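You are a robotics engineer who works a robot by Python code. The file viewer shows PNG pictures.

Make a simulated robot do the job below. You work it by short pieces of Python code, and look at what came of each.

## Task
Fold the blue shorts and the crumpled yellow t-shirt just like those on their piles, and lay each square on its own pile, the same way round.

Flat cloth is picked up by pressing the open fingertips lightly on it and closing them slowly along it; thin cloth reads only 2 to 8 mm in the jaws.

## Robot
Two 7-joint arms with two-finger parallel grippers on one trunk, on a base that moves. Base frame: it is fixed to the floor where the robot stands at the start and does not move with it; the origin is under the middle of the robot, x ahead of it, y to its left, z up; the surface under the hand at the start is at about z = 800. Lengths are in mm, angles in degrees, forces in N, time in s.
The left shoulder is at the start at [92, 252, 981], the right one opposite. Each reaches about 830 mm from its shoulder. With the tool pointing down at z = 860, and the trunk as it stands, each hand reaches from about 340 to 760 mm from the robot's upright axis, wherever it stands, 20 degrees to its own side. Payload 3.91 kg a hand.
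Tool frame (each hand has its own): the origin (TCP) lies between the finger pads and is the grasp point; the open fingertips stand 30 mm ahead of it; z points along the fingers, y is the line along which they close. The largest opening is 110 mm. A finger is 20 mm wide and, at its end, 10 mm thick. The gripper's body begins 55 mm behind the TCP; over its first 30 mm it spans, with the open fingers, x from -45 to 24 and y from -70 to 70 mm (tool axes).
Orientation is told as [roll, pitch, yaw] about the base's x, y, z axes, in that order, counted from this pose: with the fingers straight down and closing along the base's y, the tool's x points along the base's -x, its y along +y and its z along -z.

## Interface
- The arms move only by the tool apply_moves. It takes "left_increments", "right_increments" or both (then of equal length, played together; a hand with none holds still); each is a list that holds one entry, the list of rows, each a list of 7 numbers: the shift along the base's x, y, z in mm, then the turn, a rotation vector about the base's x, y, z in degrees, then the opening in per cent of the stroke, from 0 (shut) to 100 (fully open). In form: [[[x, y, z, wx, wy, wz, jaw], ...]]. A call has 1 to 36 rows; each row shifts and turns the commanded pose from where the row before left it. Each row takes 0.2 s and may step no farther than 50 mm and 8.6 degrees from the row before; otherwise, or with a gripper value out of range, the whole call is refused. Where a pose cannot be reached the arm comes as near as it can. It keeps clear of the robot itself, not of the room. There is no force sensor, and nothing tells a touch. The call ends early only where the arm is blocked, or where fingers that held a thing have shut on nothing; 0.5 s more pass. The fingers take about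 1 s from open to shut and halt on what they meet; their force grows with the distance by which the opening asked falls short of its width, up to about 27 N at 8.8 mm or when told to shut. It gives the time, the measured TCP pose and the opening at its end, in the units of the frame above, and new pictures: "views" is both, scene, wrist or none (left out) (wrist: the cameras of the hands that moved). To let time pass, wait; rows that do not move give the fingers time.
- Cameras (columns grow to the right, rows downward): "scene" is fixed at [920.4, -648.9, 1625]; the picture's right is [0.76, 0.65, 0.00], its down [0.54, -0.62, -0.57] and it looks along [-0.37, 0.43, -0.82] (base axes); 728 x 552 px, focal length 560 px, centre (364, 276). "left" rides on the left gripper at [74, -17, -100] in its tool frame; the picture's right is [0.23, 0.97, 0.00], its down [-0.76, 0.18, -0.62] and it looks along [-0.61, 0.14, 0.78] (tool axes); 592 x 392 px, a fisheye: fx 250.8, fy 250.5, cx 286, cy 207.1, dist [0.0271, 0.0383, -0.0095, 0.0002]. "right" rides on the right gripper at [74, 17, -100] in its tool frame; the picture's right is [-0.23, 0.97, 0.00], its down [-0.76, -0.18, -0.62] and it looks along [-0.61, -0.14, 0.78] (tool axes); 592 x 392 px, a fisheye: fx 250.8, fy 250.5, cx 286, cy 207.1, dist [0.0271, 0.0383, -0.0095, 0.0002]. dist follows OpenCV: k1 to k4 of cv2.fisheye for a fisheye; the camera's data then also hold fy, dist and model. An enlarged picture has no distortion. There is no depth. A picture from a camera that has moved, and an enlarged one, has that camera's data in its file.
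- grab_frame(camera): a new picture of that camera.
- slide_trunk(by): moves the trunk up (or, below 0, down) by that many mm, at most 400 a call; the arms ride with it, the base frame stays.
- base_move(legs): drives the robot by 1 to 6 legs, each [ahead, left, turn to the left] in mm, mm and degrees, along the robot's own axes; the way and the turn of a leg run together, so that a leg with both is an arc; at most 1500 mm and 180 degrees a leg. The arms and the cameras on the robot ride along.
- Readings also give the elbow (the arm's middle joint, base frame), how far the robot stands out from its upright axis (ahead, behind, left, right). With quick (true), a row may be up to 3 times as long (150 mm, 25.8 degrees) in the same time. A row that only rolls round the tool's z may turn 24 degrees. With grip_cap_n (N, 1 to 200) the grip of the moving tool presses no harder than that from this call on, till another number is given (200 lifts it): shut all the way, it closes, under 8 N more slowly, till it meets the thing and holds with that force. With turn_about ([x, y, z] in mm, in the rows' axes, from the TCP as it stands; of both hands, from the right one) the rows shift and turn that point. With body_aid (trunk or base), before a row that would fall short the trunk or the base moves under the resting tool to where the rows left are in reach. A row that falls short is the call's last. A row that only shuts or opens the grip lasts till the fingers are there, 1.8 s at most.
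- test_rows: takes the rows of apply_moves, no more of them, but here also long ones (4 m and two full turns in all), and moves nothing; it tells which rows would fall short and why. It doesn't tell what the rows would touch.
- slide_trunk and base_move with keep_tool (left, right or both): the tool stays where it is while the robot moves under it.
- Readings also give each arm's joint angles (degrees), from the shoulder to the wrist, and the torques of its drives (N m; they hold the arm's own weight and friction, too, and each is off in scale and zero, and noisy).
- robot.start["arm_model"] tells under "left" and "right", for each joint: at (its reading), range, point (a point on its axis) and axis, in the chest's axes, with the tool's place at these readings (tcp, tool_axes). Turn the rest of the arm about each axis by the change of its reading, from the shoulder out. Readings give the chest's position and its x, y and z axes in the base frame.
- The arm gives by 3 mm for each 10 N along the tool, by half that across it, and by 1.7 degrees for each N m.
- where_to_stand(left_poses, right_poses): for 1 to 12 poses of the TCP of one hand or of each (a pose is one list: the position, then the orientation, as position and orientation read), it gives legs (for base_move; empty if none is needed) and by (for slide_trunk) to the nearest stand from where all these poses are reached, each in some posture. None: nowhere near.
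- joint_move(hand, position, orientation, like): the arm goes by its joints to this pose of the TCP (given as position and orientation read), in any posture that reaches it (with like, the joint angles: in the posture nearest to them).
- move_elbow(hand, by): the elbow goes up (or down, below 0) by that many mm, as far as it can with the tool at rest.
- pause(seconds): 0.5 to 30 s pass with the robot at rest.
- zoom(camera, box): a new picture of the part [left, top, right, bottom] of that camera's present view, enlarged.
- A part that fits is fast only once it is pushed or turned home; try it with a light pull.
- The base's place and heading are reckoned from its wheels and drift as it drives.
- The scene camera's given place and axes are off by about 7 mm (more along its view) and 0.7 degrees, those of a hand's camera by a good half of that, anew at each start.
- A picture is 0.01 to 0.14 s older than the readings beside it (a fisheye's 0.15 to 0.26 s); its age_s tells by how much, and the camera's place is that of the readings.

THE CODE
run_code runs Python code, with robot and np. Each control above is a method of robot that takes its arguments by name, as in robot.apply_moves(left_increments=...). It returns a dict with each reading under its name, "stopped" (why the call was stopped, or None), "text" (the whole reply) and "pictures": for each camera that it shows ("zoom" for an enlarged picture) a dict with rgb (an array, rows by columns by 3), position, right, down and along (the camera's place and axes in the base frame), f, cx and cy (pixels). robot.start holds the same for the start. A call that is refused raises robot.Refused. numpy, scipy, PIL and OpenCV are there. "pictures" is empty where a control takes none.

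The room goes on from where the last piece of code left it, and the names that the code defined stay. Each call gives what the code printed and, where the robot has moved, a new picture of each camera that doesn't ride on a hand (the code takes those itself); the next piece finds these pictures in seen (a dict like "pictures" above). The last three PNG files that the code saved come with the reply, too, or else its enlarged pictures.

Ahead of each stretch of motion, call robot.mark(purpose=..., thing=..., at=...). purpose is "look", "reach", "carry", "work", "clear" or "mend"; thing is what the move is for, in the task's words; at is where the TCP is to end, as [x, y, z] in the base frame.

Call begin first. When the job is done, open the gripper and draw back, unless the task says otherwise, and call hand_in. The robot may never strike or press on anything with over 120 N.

Request:
begin()

```text
The code runs in /workdir/runs/start0.
time_s: 0.0
left_position: [430.0, -16.8, 1073.7]
left_orientation: [0.0, -0.3, 0.1]
left_gripper_width: 110.2
left_joint angles: [159.0, 8.0, -79.7, 84.1, -58.8, 106.1, -96.4]
left_joint torques: [14.76, 3.42, 7.57, -3.52, 0.13, -0.01, 0.05]
left_elbow: [371.1, 269.0, 1163.9]
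right_position: [411.2, -431.5, 1138.2]
right_orientation: [0.4, -0.2, 0.0]
right_gripper_width: 110.2
right_joint angles: [37.4, 138.5, 15.9, 87.3, 139.7, -102.9, 10.4]
right_joint torques: [5.08, 13.82, 5.2, -5.39, 0.1, -0.03, 0.02]
right_elbow: [118.0, -466.0, 1236.0]
trunk travel left (down, up): [-240.0, 274.0]
robot x, y, heading: [-1.8, 0.6, -0.3]
stands out: [480.0, 320.0, 340.0, 540.0]
chest position: [75.6, -0.1, 993.2]
chest axes: [[0.8013, 0.0, -0.5983], [0.0, 1.0, 0.0], [0.5983, 0.0, 0.8013]]
at 0 s; pictures: scene
```

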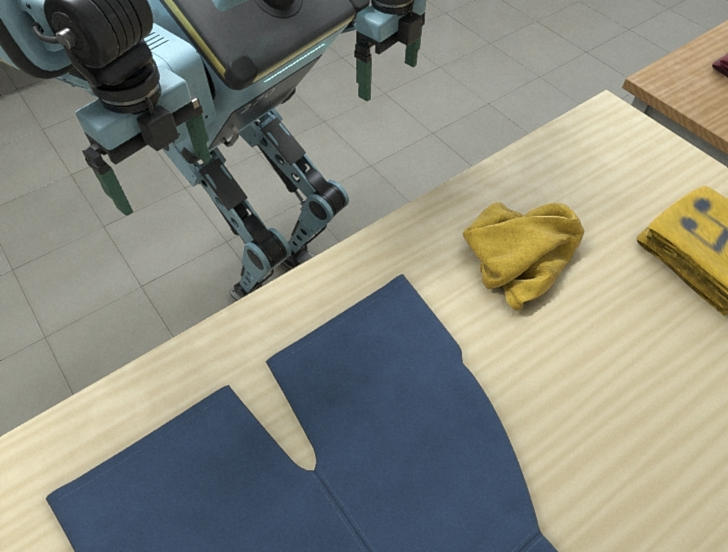

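```python
from PIL import Image
import json
print(robot.start.keys())
print(robot.start['text'])
print(robot.start['arm_model'])
def save(p,name,s=1):
    im=Image.fromarray(p['rgb'])
    if s!=1: im=im.resize((int(im.width*s),int(im.height*s)),Image.LANCZOS)
    im.save(name)
S0=robot.grab_frame(camera='scene'); L0=robot.grab_frame(camera='left'); R0=robot.grab_frame(camera='right')
for r,k in ((S0,'scene'),(L0,'left'),(R0,'right')):
    p=r['pictures'][k]; print({a:b for a,b in p.items() if a!='rgb'}); save(p,k+'0.png',2)
```

```text
dict_keys(['stopped', 'text', 'time_s', 'left_position', 'left_orientation', 'left_gripper_width', 'left_joint angles', 'left_joint torques', 'left_elbow', 'right_position', 'right_orientation', 'right_gripper_width', 'right_joint angles', 'right_joint torques', 'right_elbow', 'trunk travel left (down, up)', 'robot x, y, heading', 'stands out', 'chest position', 'chest axes', 'pictures', 'arm_model'])
time_s: 0.0
left_position: [430.0, -16.8, 1073.7]
left_orientation: [0.0, -0.3, 0.1]
left_gripper_width: 110.2
left_joint angles: [159.0, 8.0, -79.7, 84.1, -58.8, 106.1, -96.4]
left_joint torques: [14.76, 3.42, 7.57, -3.52, 0.13, -0.01, 0.05]
left_elbow: [371.1, 269.0, 1163.9]
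right_position: [411.2, -431.5, 1138.2]
right_orientation: [0.4, -0.2, 0.0]
right_gripper_width: 110.2
right_joint angles: [37.4, 138.5, 15.9, 87.3, 139.7, -102.9, 10.4]
right_joint torques: [5.08, 13.82, 5.2, -5.39, 0.1, -0.03, 0.02]
right_elbow: [118.0, -466.0, 1236.0]
trunk travel left (down, up): [-240.0, 274.0]
robot x, y, heading: [-1.8, 0.6, -0.3]
stands out: [480.0, 320.0, 340.0, 540.0]
chest position: [75.6, -0.1, 993.2]
chest axes: [[0.8013, 0.0, -0.5983], [0.0, 1.0, 0.0], [0.5983, 0.0, 0.8013]]
{'left': {'at': [158.96, 8.05, -79.73, 84.13, -58.85, 106.08, -96.43], 'range': [[-66.0, 170.0], [-23.0, 147.0], [-147.0, 147.0], [2.0, 144.0], [-164.0, 164.0], [-115.0, 115.0], [-172.0, 172.0]], 'point': [[20.0, 182.0, 0.0], [20.0, 252.0, 0.0], [55.5, 266.0, 92.3], [134.8, 269.4, 313.3], [137.9, 182.7, 368.4], [121.2, -16.8, 428.2], [154.4, -16.8, 384.3]], 'axis': [[0.0, -1.0, 0.0], [-0.9333, 0.0, 0.359], [-0.3555, -0.14, -0.9241], [0.9273, -0.1766, -0.33], [0.08, 0.9549, -0.2861], [0.7926, 0.1131, 0.5992], [-0.603, -0.0006, 0.7978]], 'slides': [False, False, False, False, False, False, False], 'tcp': [235.8, -16.7, 276.6], 'tool_axes': [[-0.7978, -0.001, -0.603], [-0.0012, 1.0, -0.0002], [0.603, 0.0006, -0.7978]]}, 'right': {'at': [37.35, 138.51, 15.94, 87.29, 139.72, -102.86, 10.42], 'range': [[-66.0, 170.0], [-23.0, 147.0], [-147.0, 147.0], [2.0, 144.0], [-164.0, 164.0], [-115.0, 115.0], [-172.0, 172.0]], 'point': [[20.0, -182.0, 0.0], [20.0, -252.0, 0.0], [-25.4, -318.1, 59.4], [-111.6, -466.3, 220.0], [-64.1, -469.4, 311.1], [67.9, -433.0, 468.8], [101.0, -432.6, 424.9]], 'axis': [[0.0, -1.0, 0.0], [-0.7949, 0.0, -0.6067], [-0.4545, -0.6625, 0.5954], [-0.6048, 0.7202, 0.3398], [0.6318, 0.1741, 0.7553], [0.1479, -0.9836, 0.103], [0.6012, 0.0067, -0.799]], 'slides':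 [False, False, False, False, False, False, False], 'tcp': [182.2, -431.7, 317.0], 'tool_axes': [[-0.7991, 0.0007, -0.6012], [-0.0035, 1.0, 0.0058], [0.6012, 0.0067, -0.799]]}}
{'position': array([ 920.4, -648.9, 1625. ]), 'right': array([0.7568, 0.6537, 0.    ]), 'down': array([ 0.5372, -0.622 , -0.5697]), 'along': array([-0.3724,  0.4311, -0.8219]), 'f': 560.3, 'cx': 364.0, 'cy': 276.0, 'age_s': 0.11}
{'position': array([ 356. ,  -33.9, 1173.6]), 'right': array([-0.2278,  0.9737, -0.001 ]), 'down': array([0.7572, 0.1778, 0.6285]), 'along': array([ 0.6121,  0.1425, -0.7779]), 'f': 250.8, 'cx': 286.0, 'cy': 207.1, 'fy': 250.5, 'dist': array([ 0.0271,  0.0383, -0.0095,  0.0002]), 'model': 'fisheye', 'age_s': 0.217}
{'position': array([ 336.8, -415.5, 1238.1]), 'right': array([0.2281, 0.9737, 0.0073]), 'down': array([ 0.7587, -0.1824,  0.6255]), 'along': array([ 0.6103, -0.1372, -0.7802]), 'f': 250.8, 'cx': 286.0, 'cy': 207.1, 'fy': 250.5, 'dist': array([ 0.0271,  0.0383, -0.0095,  0.0002]), 'model': 'fisheye', 'age_s': 0.251}
at 0 s; pictures: scene0.png, left0.png, right0.png
```

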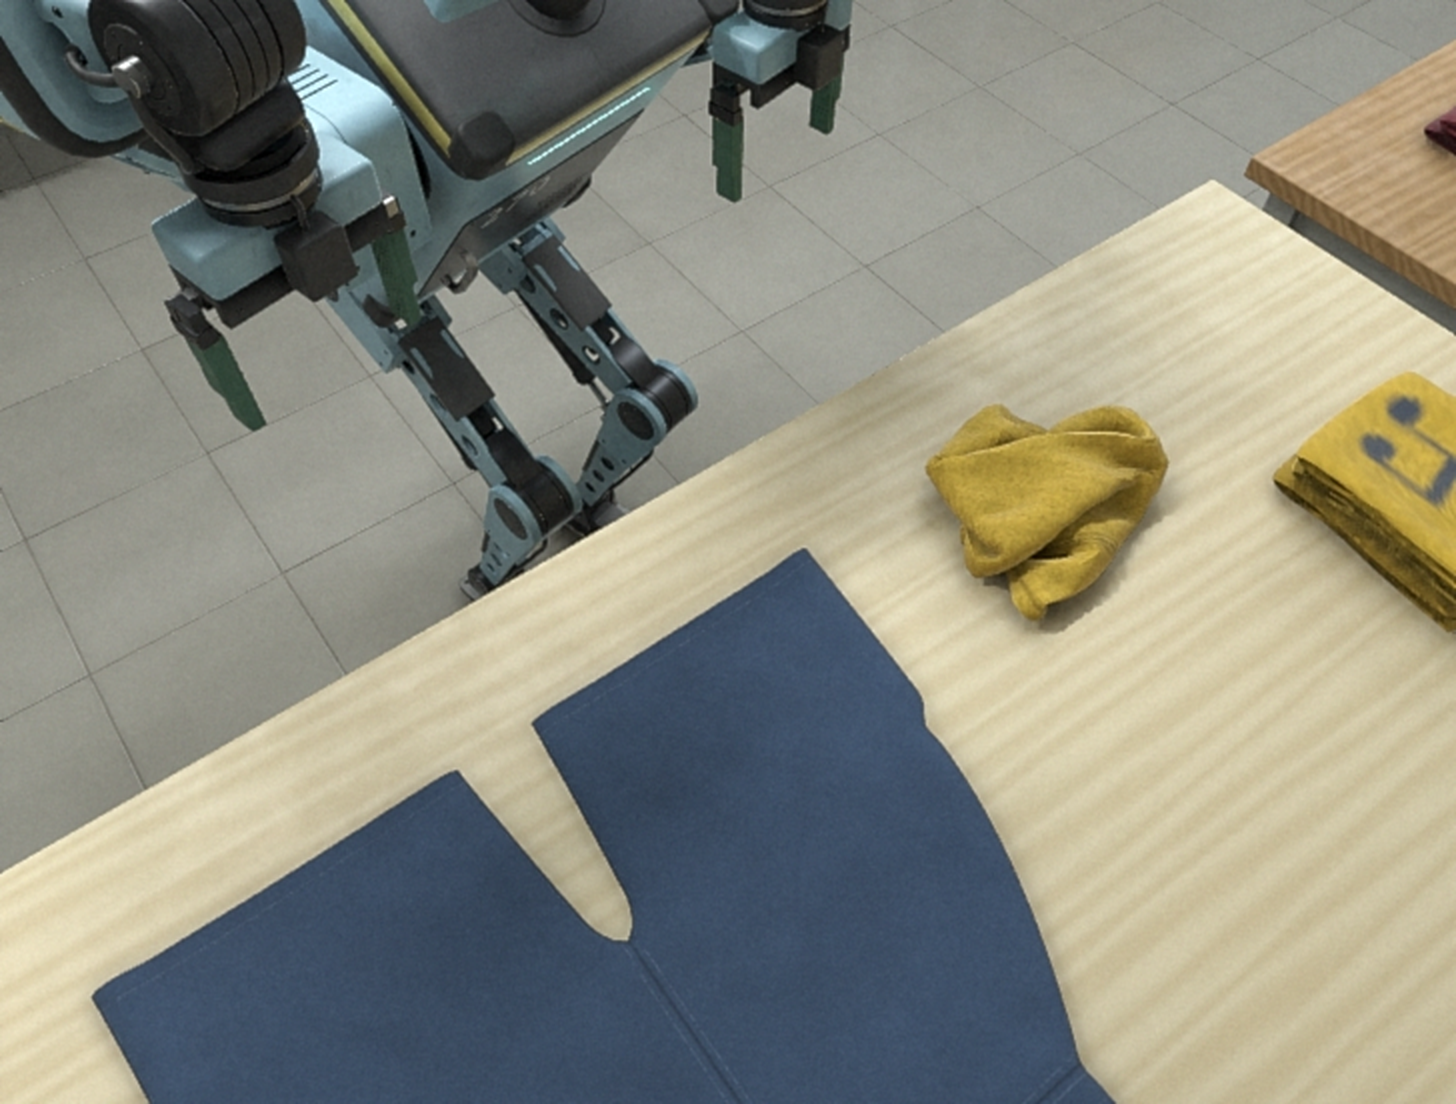

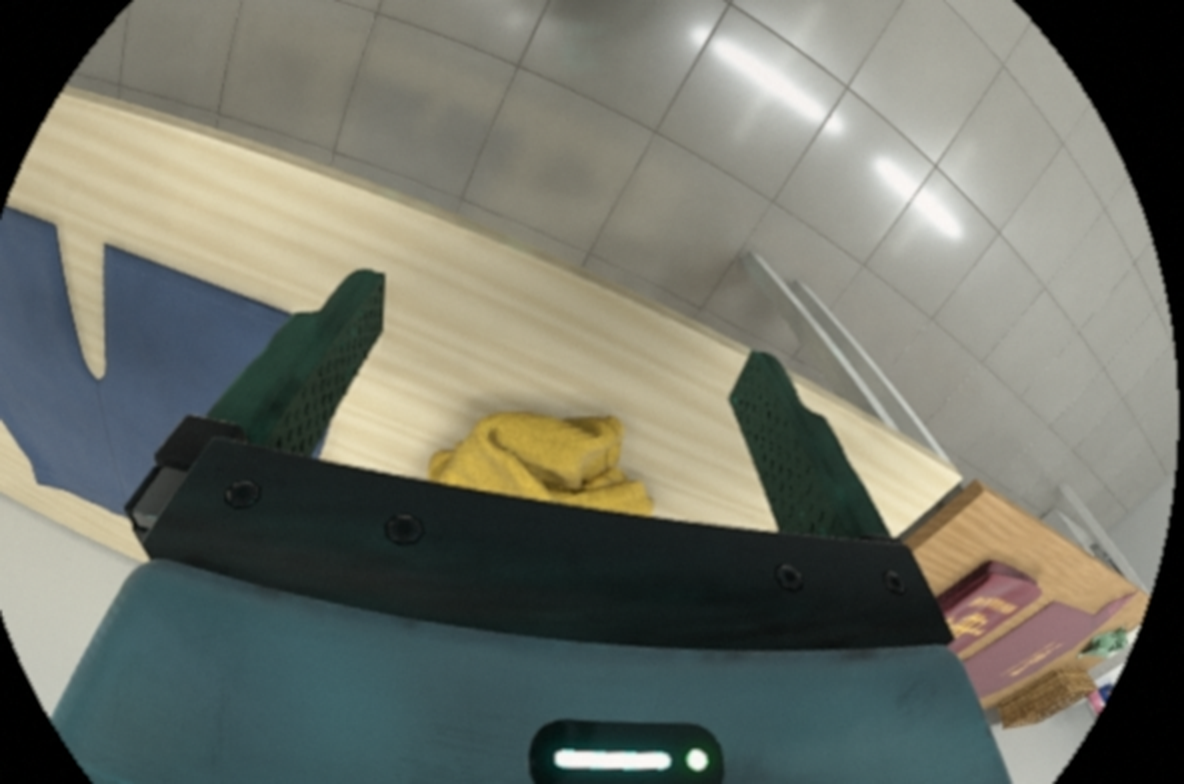

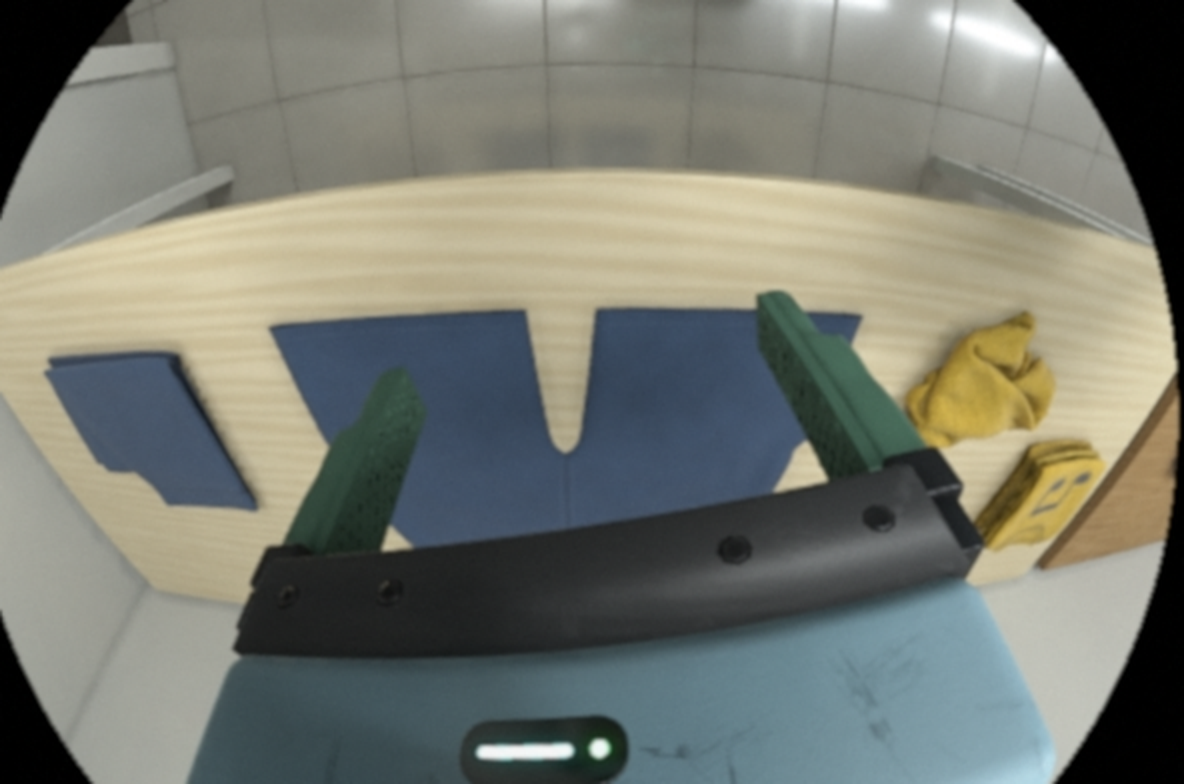

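```python
import cv2
def proj(p,P):
    P=np.asarray(P,float); d=P-np.asarray(p['position'])
    x=d@np.asarray(p['right']); y=d@np.asarray(p['down']); z=d@np.asarray(p['along'])
    if p.get('model')=='fisheye':
        r=np.hypot(x,y); th=np.arctan2(r,z); k=p['dist']
        td=th*(1+k[0]*th**2+k[1]*th**4+k[2]*th**6+k[3]*th**8)
        s=td/np.maximum(r,1e-9)
        u=p['cx']+p['f']*x*s; v=p['cy']+p['fy']*y*s
        bad=th>1.4
    else:
        u=p['cx']+p['f']*x/z; v=p['cy']+p.get('fy',p['f'])*y/z; bad=z<=0
    u=np.where(bad,-1e4,u); v=np.where(bad,-1e4,v)
    return np.stack([u,v],-1)
def ray(p,u,v):
    x=(u-p['cx'])/p['f']; y=(v-p['cy'])/p.get('fy',p['f'])
    if p.get('model')=='fisheye':
        td=np.hypot(x,y); k=p['dist']; th=td
        for i in range(30):
            f=th*(1+k[0]*th**2+k[1]*th**4+k[2]*th**6+k[3]*th**8)-td
            df=1+3*k[0]*th**2+5*k[1]*th**4+7*k[2]*th**6+9*k[3]*th**8
            th-=f/df
        s=np.sin(th)/max(td,1e-9); d=np.array([x*s,y*s,np.cos(th)])
    else: d=np.array([x,y,1.])
    D=d[0]*np.asarray(p['right'])+d[1]*np.asarray(p['down'])+d[2]*np.asarray(p['along'])
    return D/np.linalg.norm(D)
def hit(p,u,v,z=800):
    D=ray(p,u,v); o=np.asarray(p['position']); return o+D*(z-o[2])/D[2]
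def tri(obs):
    A=np.zeros((3,3)); b=np.zeros(3)
    for p,u,v in obs:
        D=ray(p,u,v); M=np.eye(3)-np.outer(D,D); A+=M; b+=M@np.asarray(p['position'])
    X=np.linalg.solve(A,b)
    res=[float(np.linalg.norm(np.cross(ray(p,u,v),X-np.asarray(p['position'])))) for p,u,v in obs]
    return X.round(1),np.round(res,1)
def ortho(p,xr,yr,z=800,s=1.0,name=None,grid=100):
    # picture: up = +x, left = +y
    xs=np.arange(xr[1],xr[0],-1/s); ys=np.arange(yr[1],yr[0],-1/s)
    X,Y=np.meshgrid(xs,ys,indexing='ij'); P=np.stack([X,Y,np.full_like(X,z)],-1)
    uv=proj(p,P).astype(np.float32)
    im=cv2.remap(p['rgb'],uv[...,0],uv[...,1],cv2.INTER_CUBIC)
    im=np.ascontiguousarray(im)
    if grid:
        ov=im.copy()
        for x in np.arange(np.ceil(xr[0]/grid)*grid,xr[1]+1,grid):
            r=int(round((xr[1]-x)*s)); cv2.line(ov,(0,r),(im.shape[1],r),(255,0,0),1)
        for y in np.arange(np.ceil(yr[0]/grid)*grid,yr[1]+1,grid):
            c=int(round((yr[1]-y)*s)); cv2.line(ov,(c,0),(c,im.shape[0]),(255,0,0),1)
        im=cv2.addWeighted(ov,0.35,im,0.65,0)
        for x in np.arange(np.ceil(xr[0]/grid)*grid,xr[1]+1,grid):
            r=int(round((xr[1]-x)*s)); cv2.putText(im,str(int(x)),(2,r-2),cv2.FONT_HERSHEY_SIMPLEX,0.42,(255,0,0),1,cv2.LINE_AA)
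        for y in np.arange(np.ceil(yr[0]/grid)*grid,yr[1]+1,grid):
            c=int(round((yr[1]-y)*s)); cv2.putText(im,str(int(y)),(c+2,12),cv2.FONT_HERSHEY_SIMPLEX,0.42,(255,0,0),1,cv2.LINE_AA)
    if name: Image.fromarray(im).save(name)
    return im
s0=S0['pictures']['scene']; l0=L0['pictures']['left']; r0=R0['pictures']['right']
ortho(s0,(250,1200),(-1300,500),s=0.8,name='o_s.png')
ortho(r0,(250,1200),(-1400,500),s=0.8,name='o_r.png')
ortho(l0,(250,1200),(-1000,900),s=0.8,name='o_l.png')
```

```text
at 0 s; pictures: o_s.png, o_r.png, o_l.png
```

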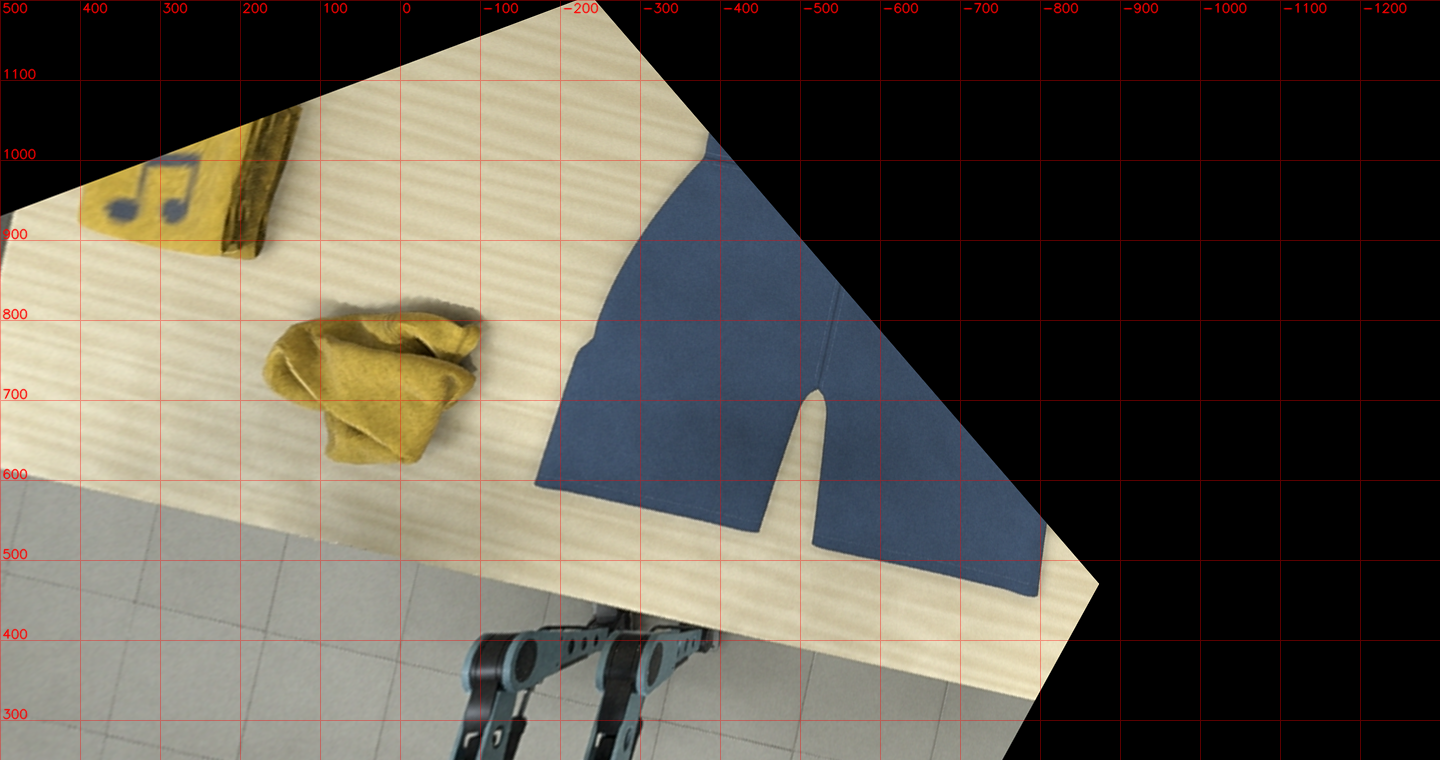

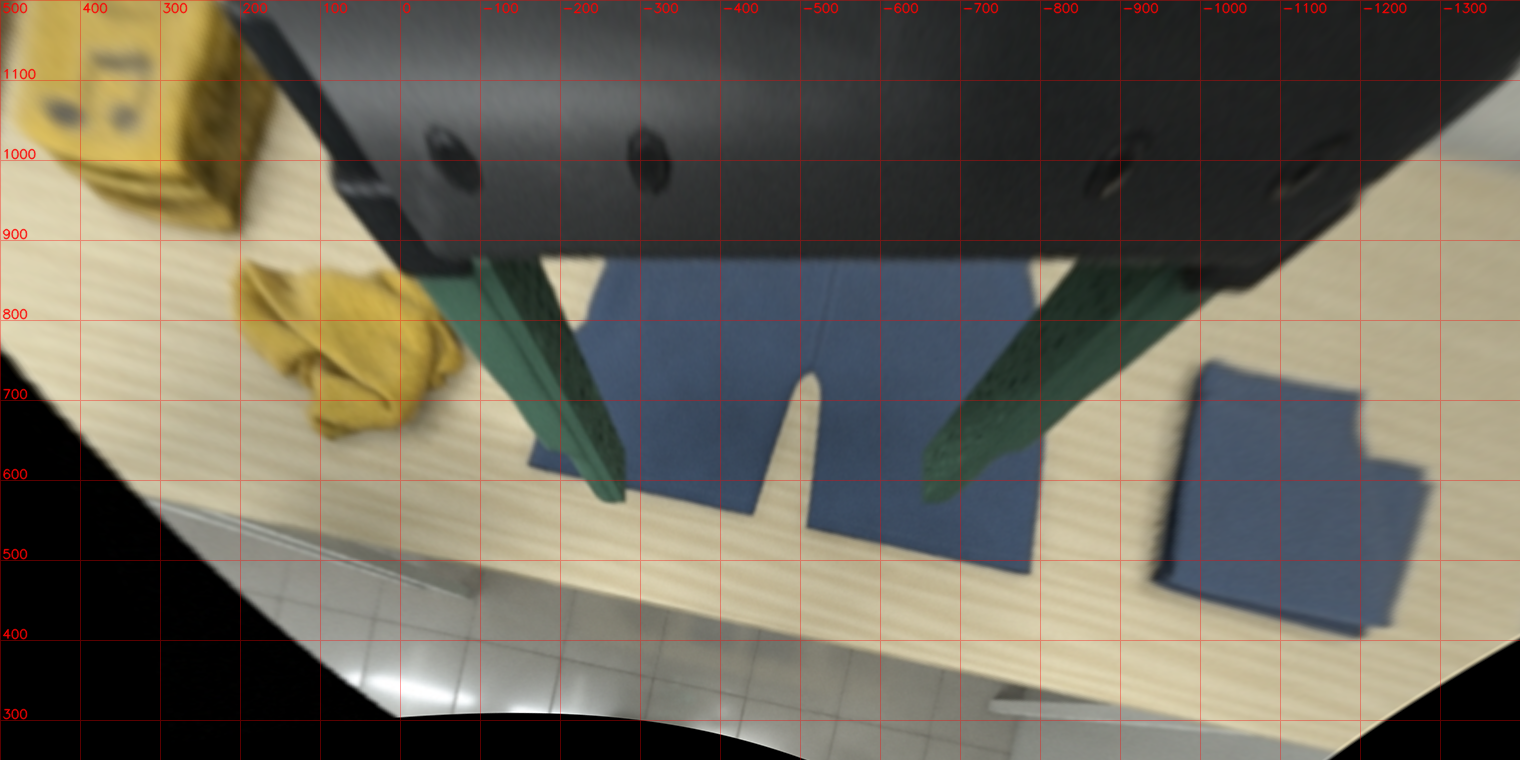

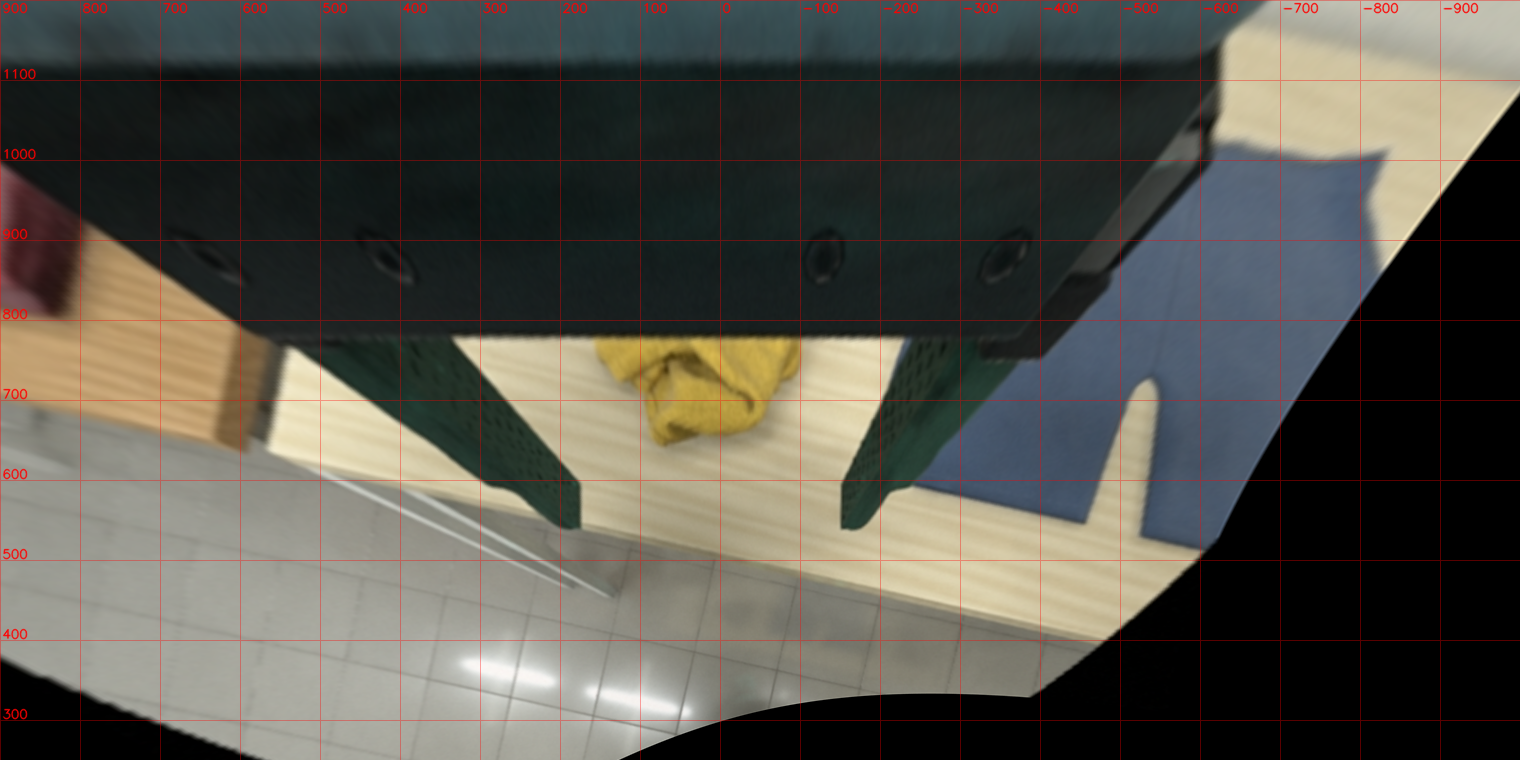

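```python
Z1=robot.zoom(camera='right',box=[10,155,150,275]); Z2=robot.zoom(camera='right',box=[440,140,580,290]); Z3=robot.zoom(camera='scene',box=[608,175,728,325])
for i,Z in enumerate((Z1,Z2,Z3)):
    p=Z['pictures']['zoom']; print(p['rgb'].shape,{a:b for a,b in p.items() if a!='rgb'}); save(p,f'z{i}.png',1.5)
```

```text
(592, 592, 3) {'position': array([ 336.8, -415.5, 1238.1]), 'right': array([0.2281, 0.9737, 0.0073]), 'down': array([ 0.7587, -0.1824,  0.6255]), 'along': array([ 0.6103, -0.1372, -0.7802]), 'f': 514.8, 'cx': 897.9, 'cy': 269.0, 'age_s': 0.251}
(592, 592, 3) {'position': array([ 336.8, -415.5, 1238.1]), 'right': array([0.2281, 0.9737, 0.0073]), 'down': array([ 0.7587, -0.1824,  0.6255]), 'along': array([ 0.6103, -0.1372, -0.7802]), 'f': 227.5, 'cx': 104.0, 'cy': 104.0, 'age_s': 0.251}
(552, 728, 3) {'position': array([ 920.4, -648.9, 1625. ]), 'right': array([0.7568, 0.6537, 0.    ]), 'down': array([ 0.5372, -0.622 , -0.5697]), 'along': array([-0.3724,  0.4311, -0.8219]), 'f': 2062.0, 'cx': -611.5, 'cy': 371.7, 'age_s': 0.11}
at 0 s; pictures: z0.png, z1.png, z2.png
```

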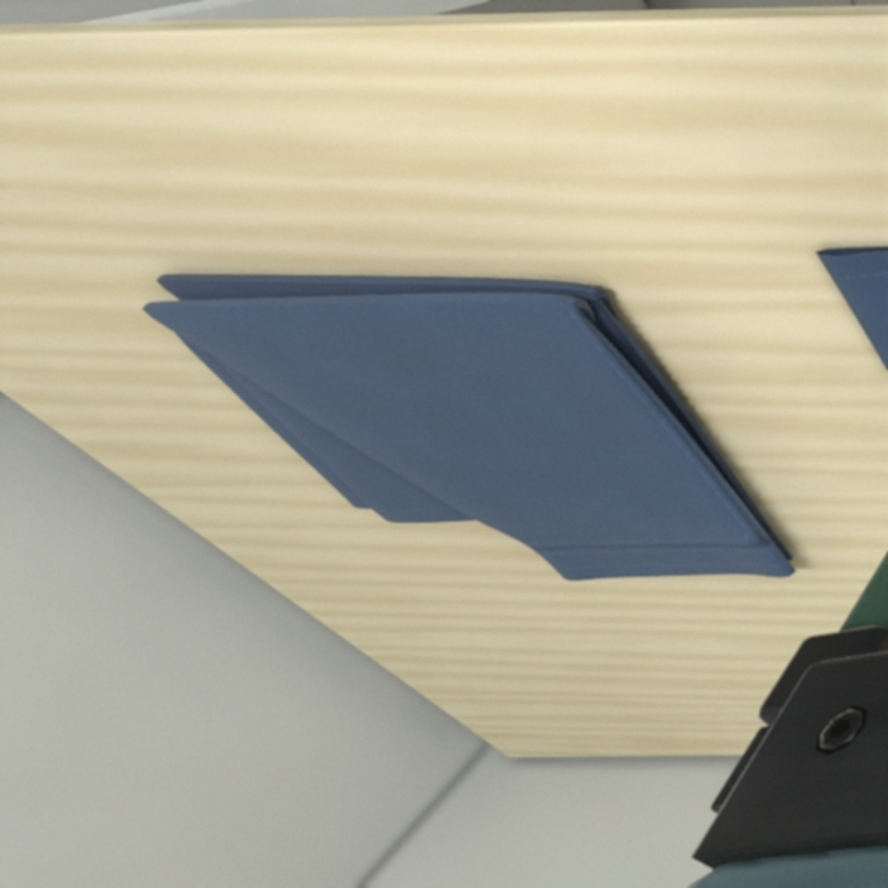

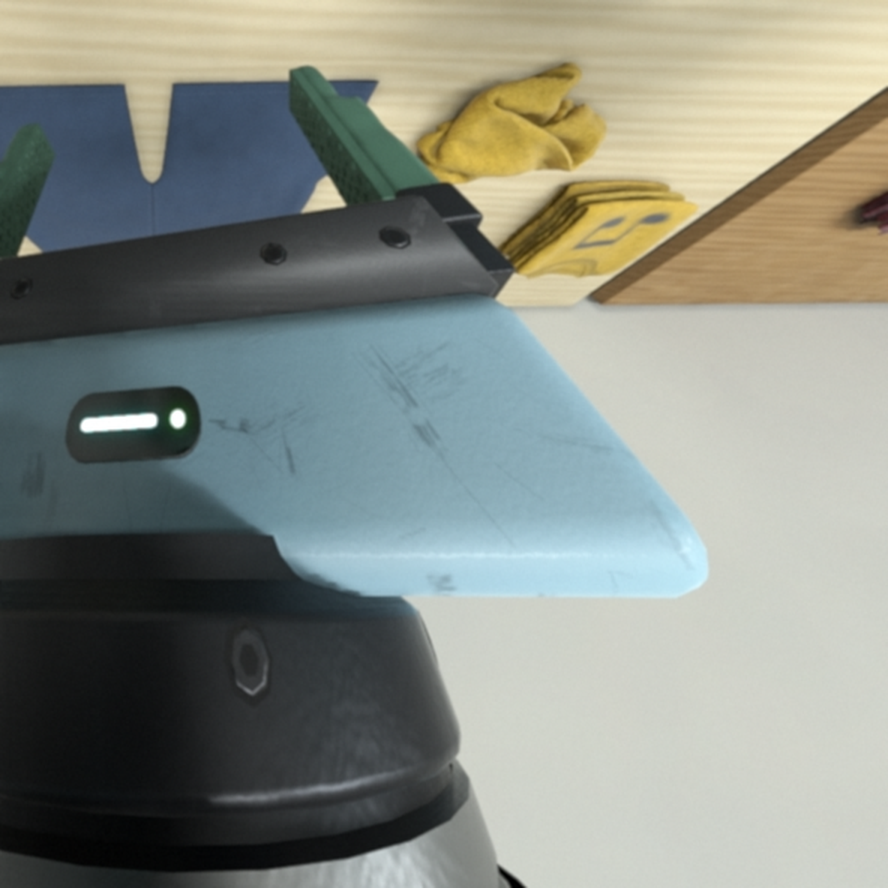

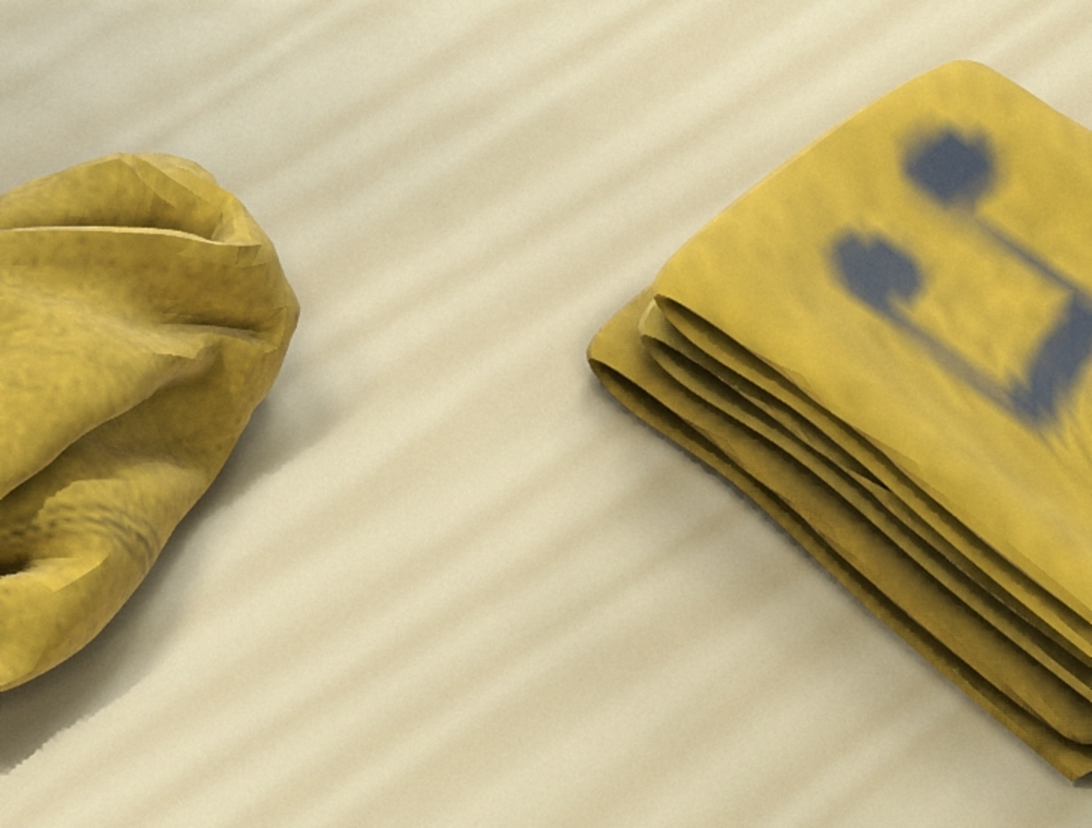

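```python
Z4=robot.zoom(camera='right',box=[492,218,552,276]); Z5=robot.zoom(camera='right',box=[60,170,135,258]); Z6=robot.zoom(camera='right',box=[20,170,100,255])
for i,Z in enumerate((Z4,Z5,Z6)):
    p=Z['pictures']['zoom']; print(p['rgb'].shape,{a:b for a,b in p.items() if a in('f','cx','cy')}); save(p,f'z{i}.png',1.7)
```

```text
(592, 592, 3) {'f': 992.5, 'cx': -1016.9, 'cy': 60.5}
(592, 592, 3) {'f': 1131.7, 'cx': 1356.0, 'cy': 253.5}
(592, 592, 3) {'f': 834.9, 'cx': 1331.0, 'cy': 268.2}
at 0 s; pictures: z0.png, z1.png, z2.png
```

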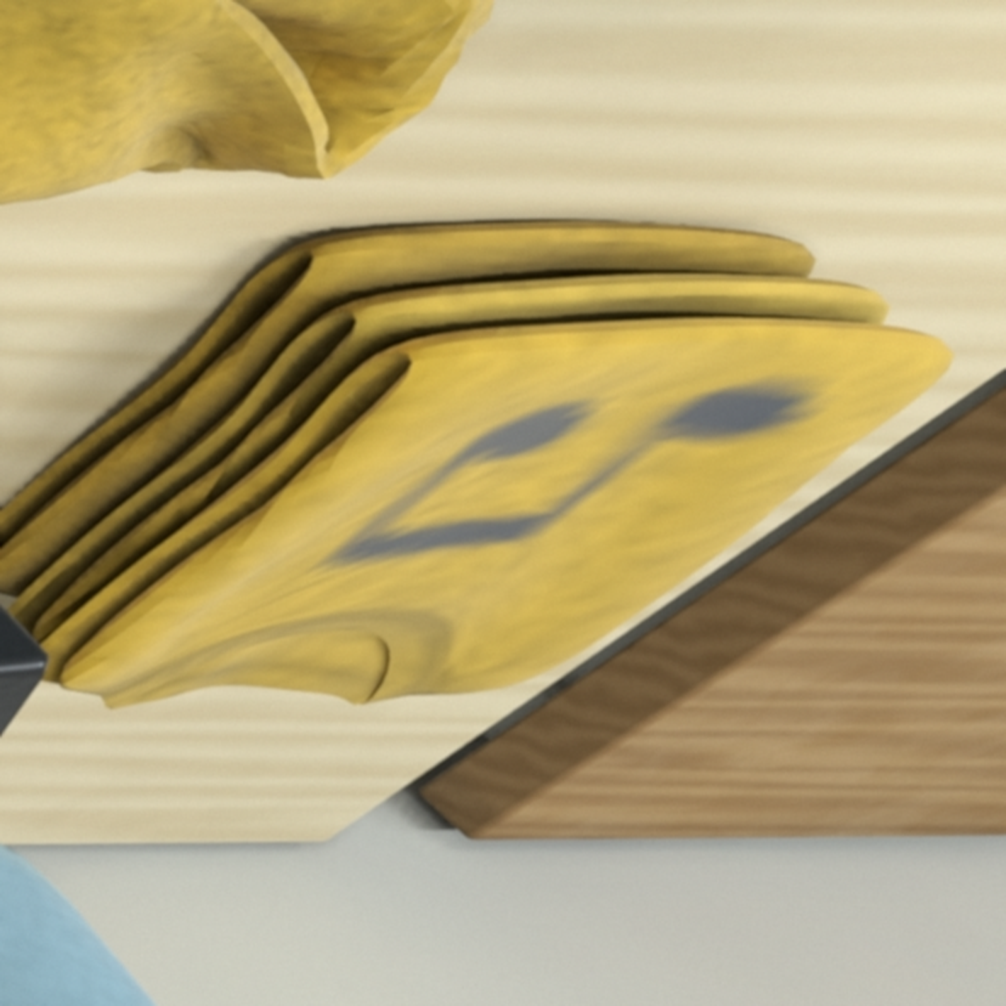

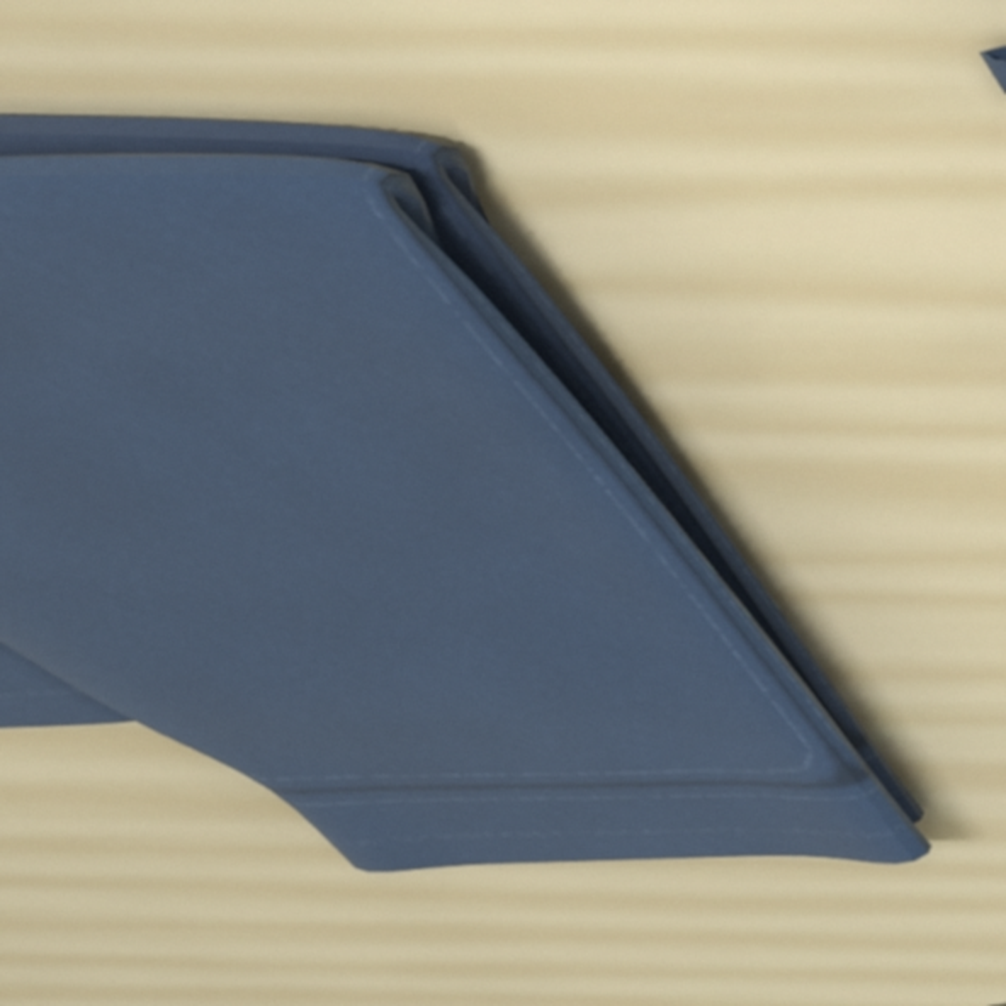

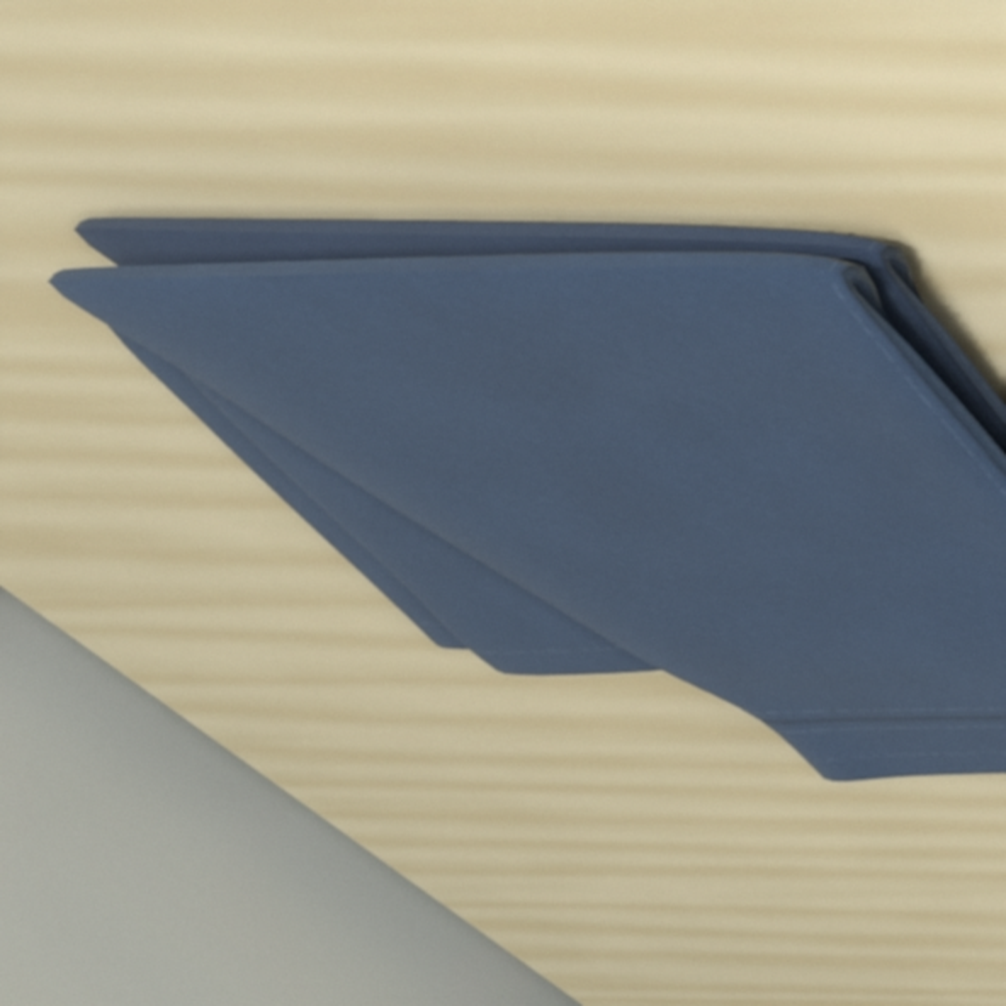

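```python
import time
TH=np.radians(-12.46)
U=np.array([np.cos(TH),np.sin(TH),0]); V=np.array([-np.sin(TH),np.cos(TH),0]); W=np.array([0,0,1.])
def T2B(p): p=np.asarray(p,float); return p[...,0:1]*U+p[...,1:2]*V+p[...,2:3]*W
def B2T(p): p=np.asarray(p,float); return np.stack([p@U,p@V,p@W],-1)
def orthoT(p,xr,yr,z=800,s=1.0,name=None,grid=50,gain=1.0):
    xs=np.arange(xr[1],xr[0],-1/s); ys=np.arange(yr[1],yr[0],-1/s)
    X,Y=np.meshgrid(xs,ys,indexing='ij'); P=T2B(np.stack([X,Y,np.full_like(X,z)],-1))
    ps=p if isinstance(p,list) else [p]
    im=np.zeros(X.shape+(3,),np.uint8)
    for q in ps:
        uv=proj(q,P).astype(np.float32); h,w=q['rgb'].shape[:2]
        a=cv2.remap(q['rgb'],uv[...,0],uv[...,1],cv2.INTER_CUBIC,borderMode=cv2.BORDER_REPLICATE)
        m=(uv[...,0]>=0)&(uv[...,0]<=w-1)&(uv[...,1]>=0)&(uv[...,1]<=h-1)
        im[m]=a[m]
    im=np.clip(im.astype(float)*gain,0,255).astype(np.uint8)
    if grid:
        ov=im.copy()
        gx=np.arange(np.ceil(xr[0]/grid)*grid,xr[1]+1,grid); gy=np.arange(np.ceil(yr[0]/grid)*grid,yr[1]+1,grid)
        for x in gx:
            r=int(round((xr[1]-x)*s)); cv2.line(ov,(0,r),(im.shape[1],r),(255,0,0),1)
        for y in gy:
            c=int(round((yr[1]-y)*s)); cv2.line(ov,(c,0),(c,im.shape[0]),(255,0,0),1)
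        im=cv2.addWeighted(ov,0.25,im,0.75,0)
        for x in gx:
            r=int(round((xr[1]-x)*s)); cv2.putText(im,str(int(x)),(2,r-2),cv2.FONT_HERSHEY_SIMPLEX,0.42,(255,0,0),1,cv2.LINE_AA)
        for y in gy:
            c=int(round((yr[1]-y)*s)); cv2.putText(im,str(int(y)),(c+2,12),cv2.FONT_HERSHEY_SIMPLEX,0.42,(255,0,0),1,cv2.LINE_AA)
    if name: Image.fromarray(im).save(name)
    return im
def zm(cam,box): return robot.zoom(camera=cam,box=[int(b) for b in box])['pictures']['zoom']
z1=Z1['pictures']['zoom']; z4=Z4['pictures']['zoom']
orthoT(z1,(550,1050),(-1200,-700),z=825,s=2,name='a.png',gain=1.2)
orthoT(z4,(750,1250),(300,750),z=850,s=2,name='b.png')
tiles=[zm('scene',[x,y,x+260,y+197]) for x in (20,250,468) for y in (160,355)]
orthoT([s0]+tiles,(450,1250),(-750,700),z=800,s=1.1,name='c.png',gain=1.1)
```

```text
at 0 s; pictures: a.png, b.png, c.png
```

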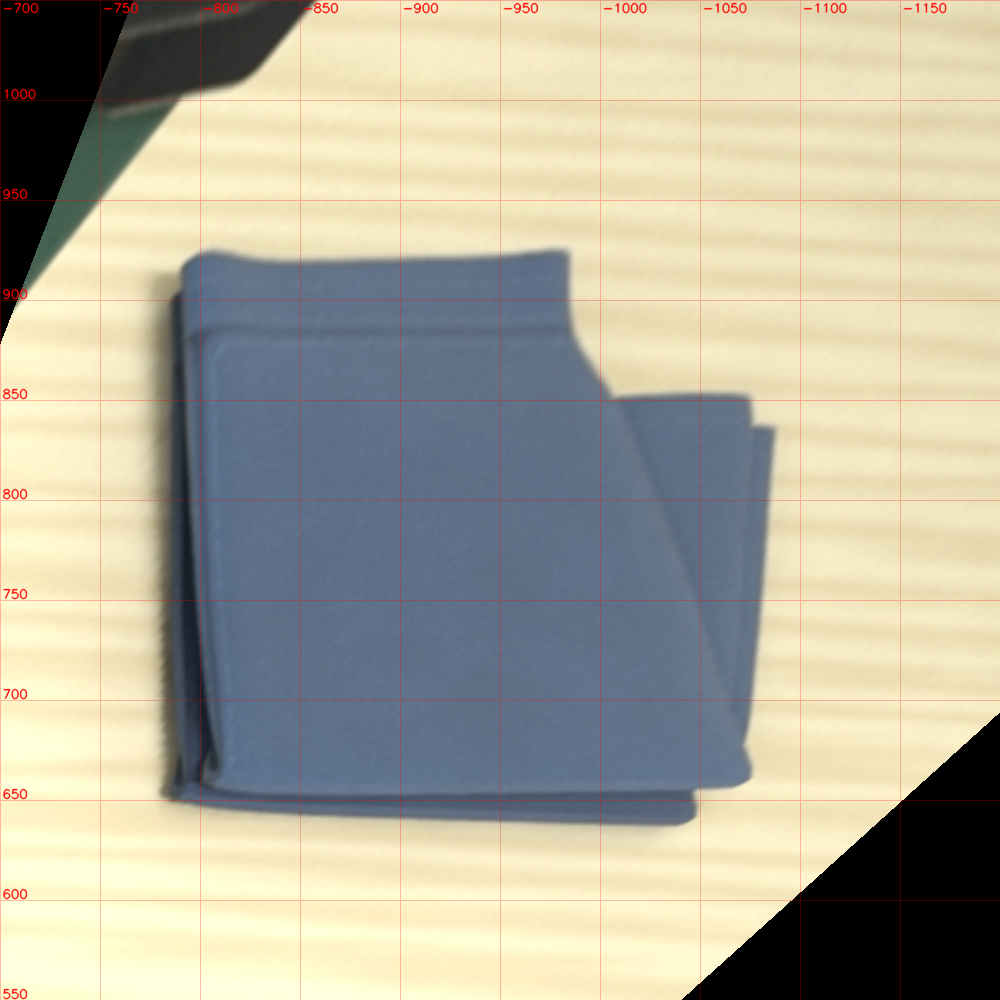

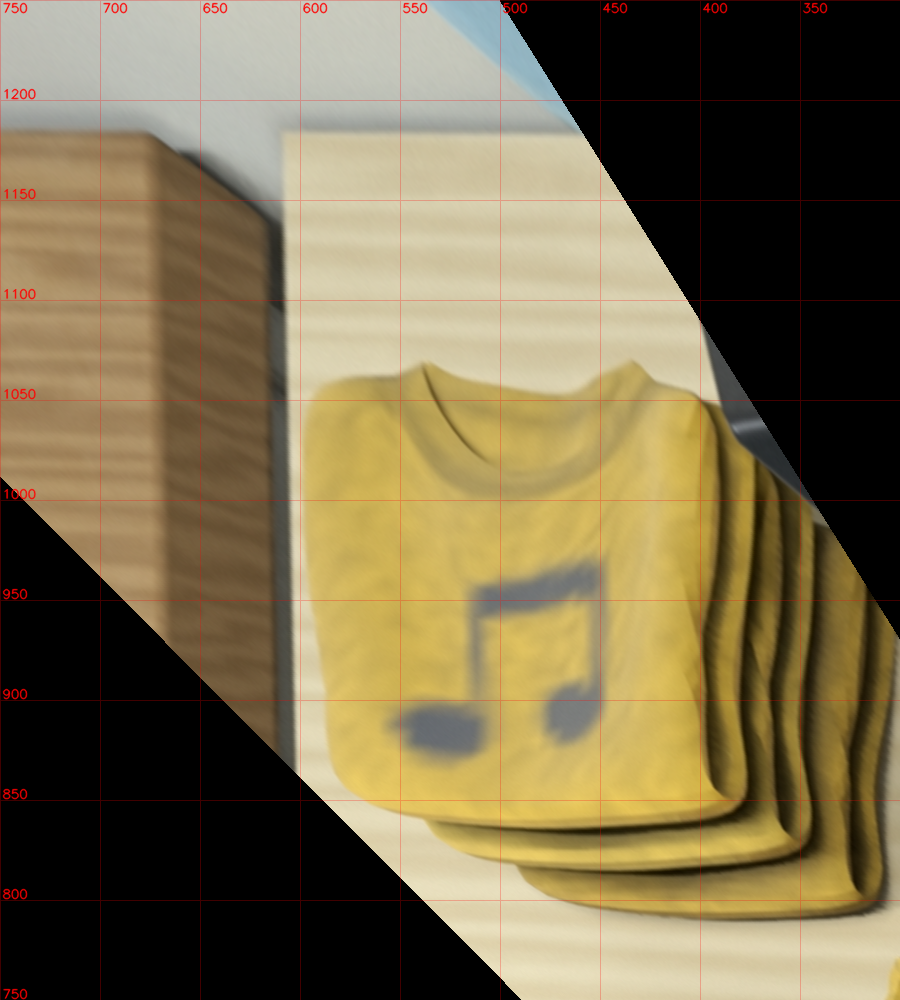

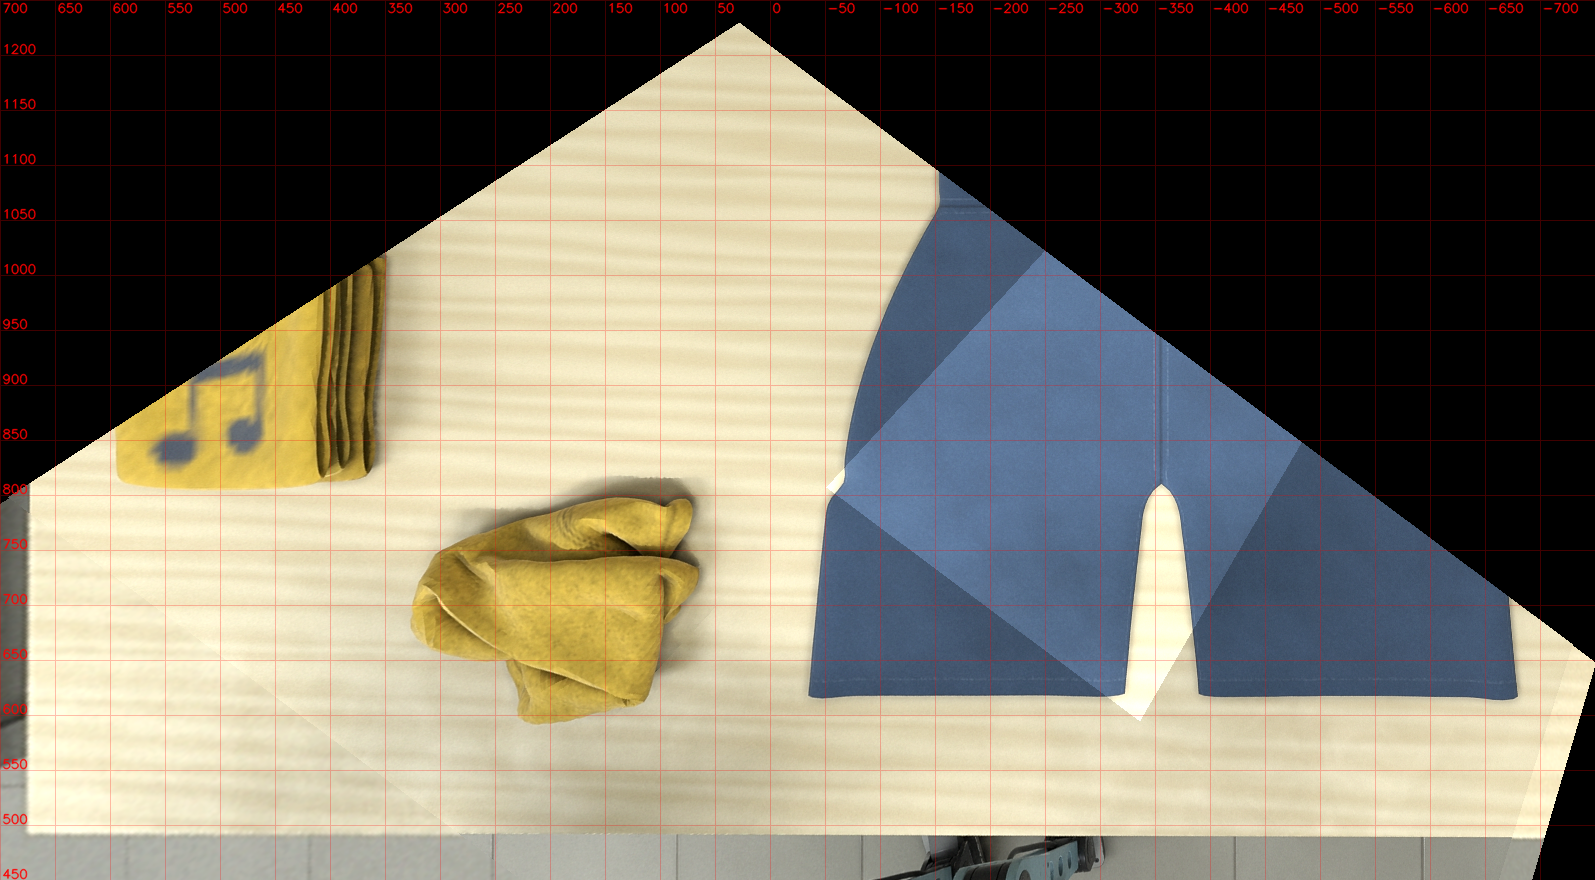

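```python
a=zm('scene',[100,0,440,310]); save(a,'a.png',1.8)
def hity(p,u,v,y):
    D=ray(p,u,v); o=np.asarray(p['position']); return (o+D*(y-o[1])/D[1]).round()
for y in (-60,-100,-140): print('knee R',y,hity(s0,285,255,y),'knee L',hity(s0,345,200,-y))
print('foot',hit(s0,240,292,0),hit(s0,240,292,100))
print('chest front',hity(s0,295,62,0),'belly',hity(s0,228,135,0),hity(s0,265,100,0))
b=zm('right',[230,130,340,240]); save(b,'b.png',1.5)
c=zm('left',[10,95,110,205]); save(c,'c.png',1.5)
```

```text
knee R -60 [109. -60. 324.] knee L [244.  60. 555.]
knee R -100 [ 164. -100.  412.] knee L [205. 100. 495.]
knee R -140 [ 219. -140.  500.] knee L [167. 140. 434.]
foot [ -96.56622185 -128.02012739    0.        ] [ -33.98368512 -160.0742734   100.        ]
chest front [180.   0. 958.] belly [-125.    0.  599.] [ 63.   0. 809.]
at 0 s; pictures: a.png, b.png, c.png
```

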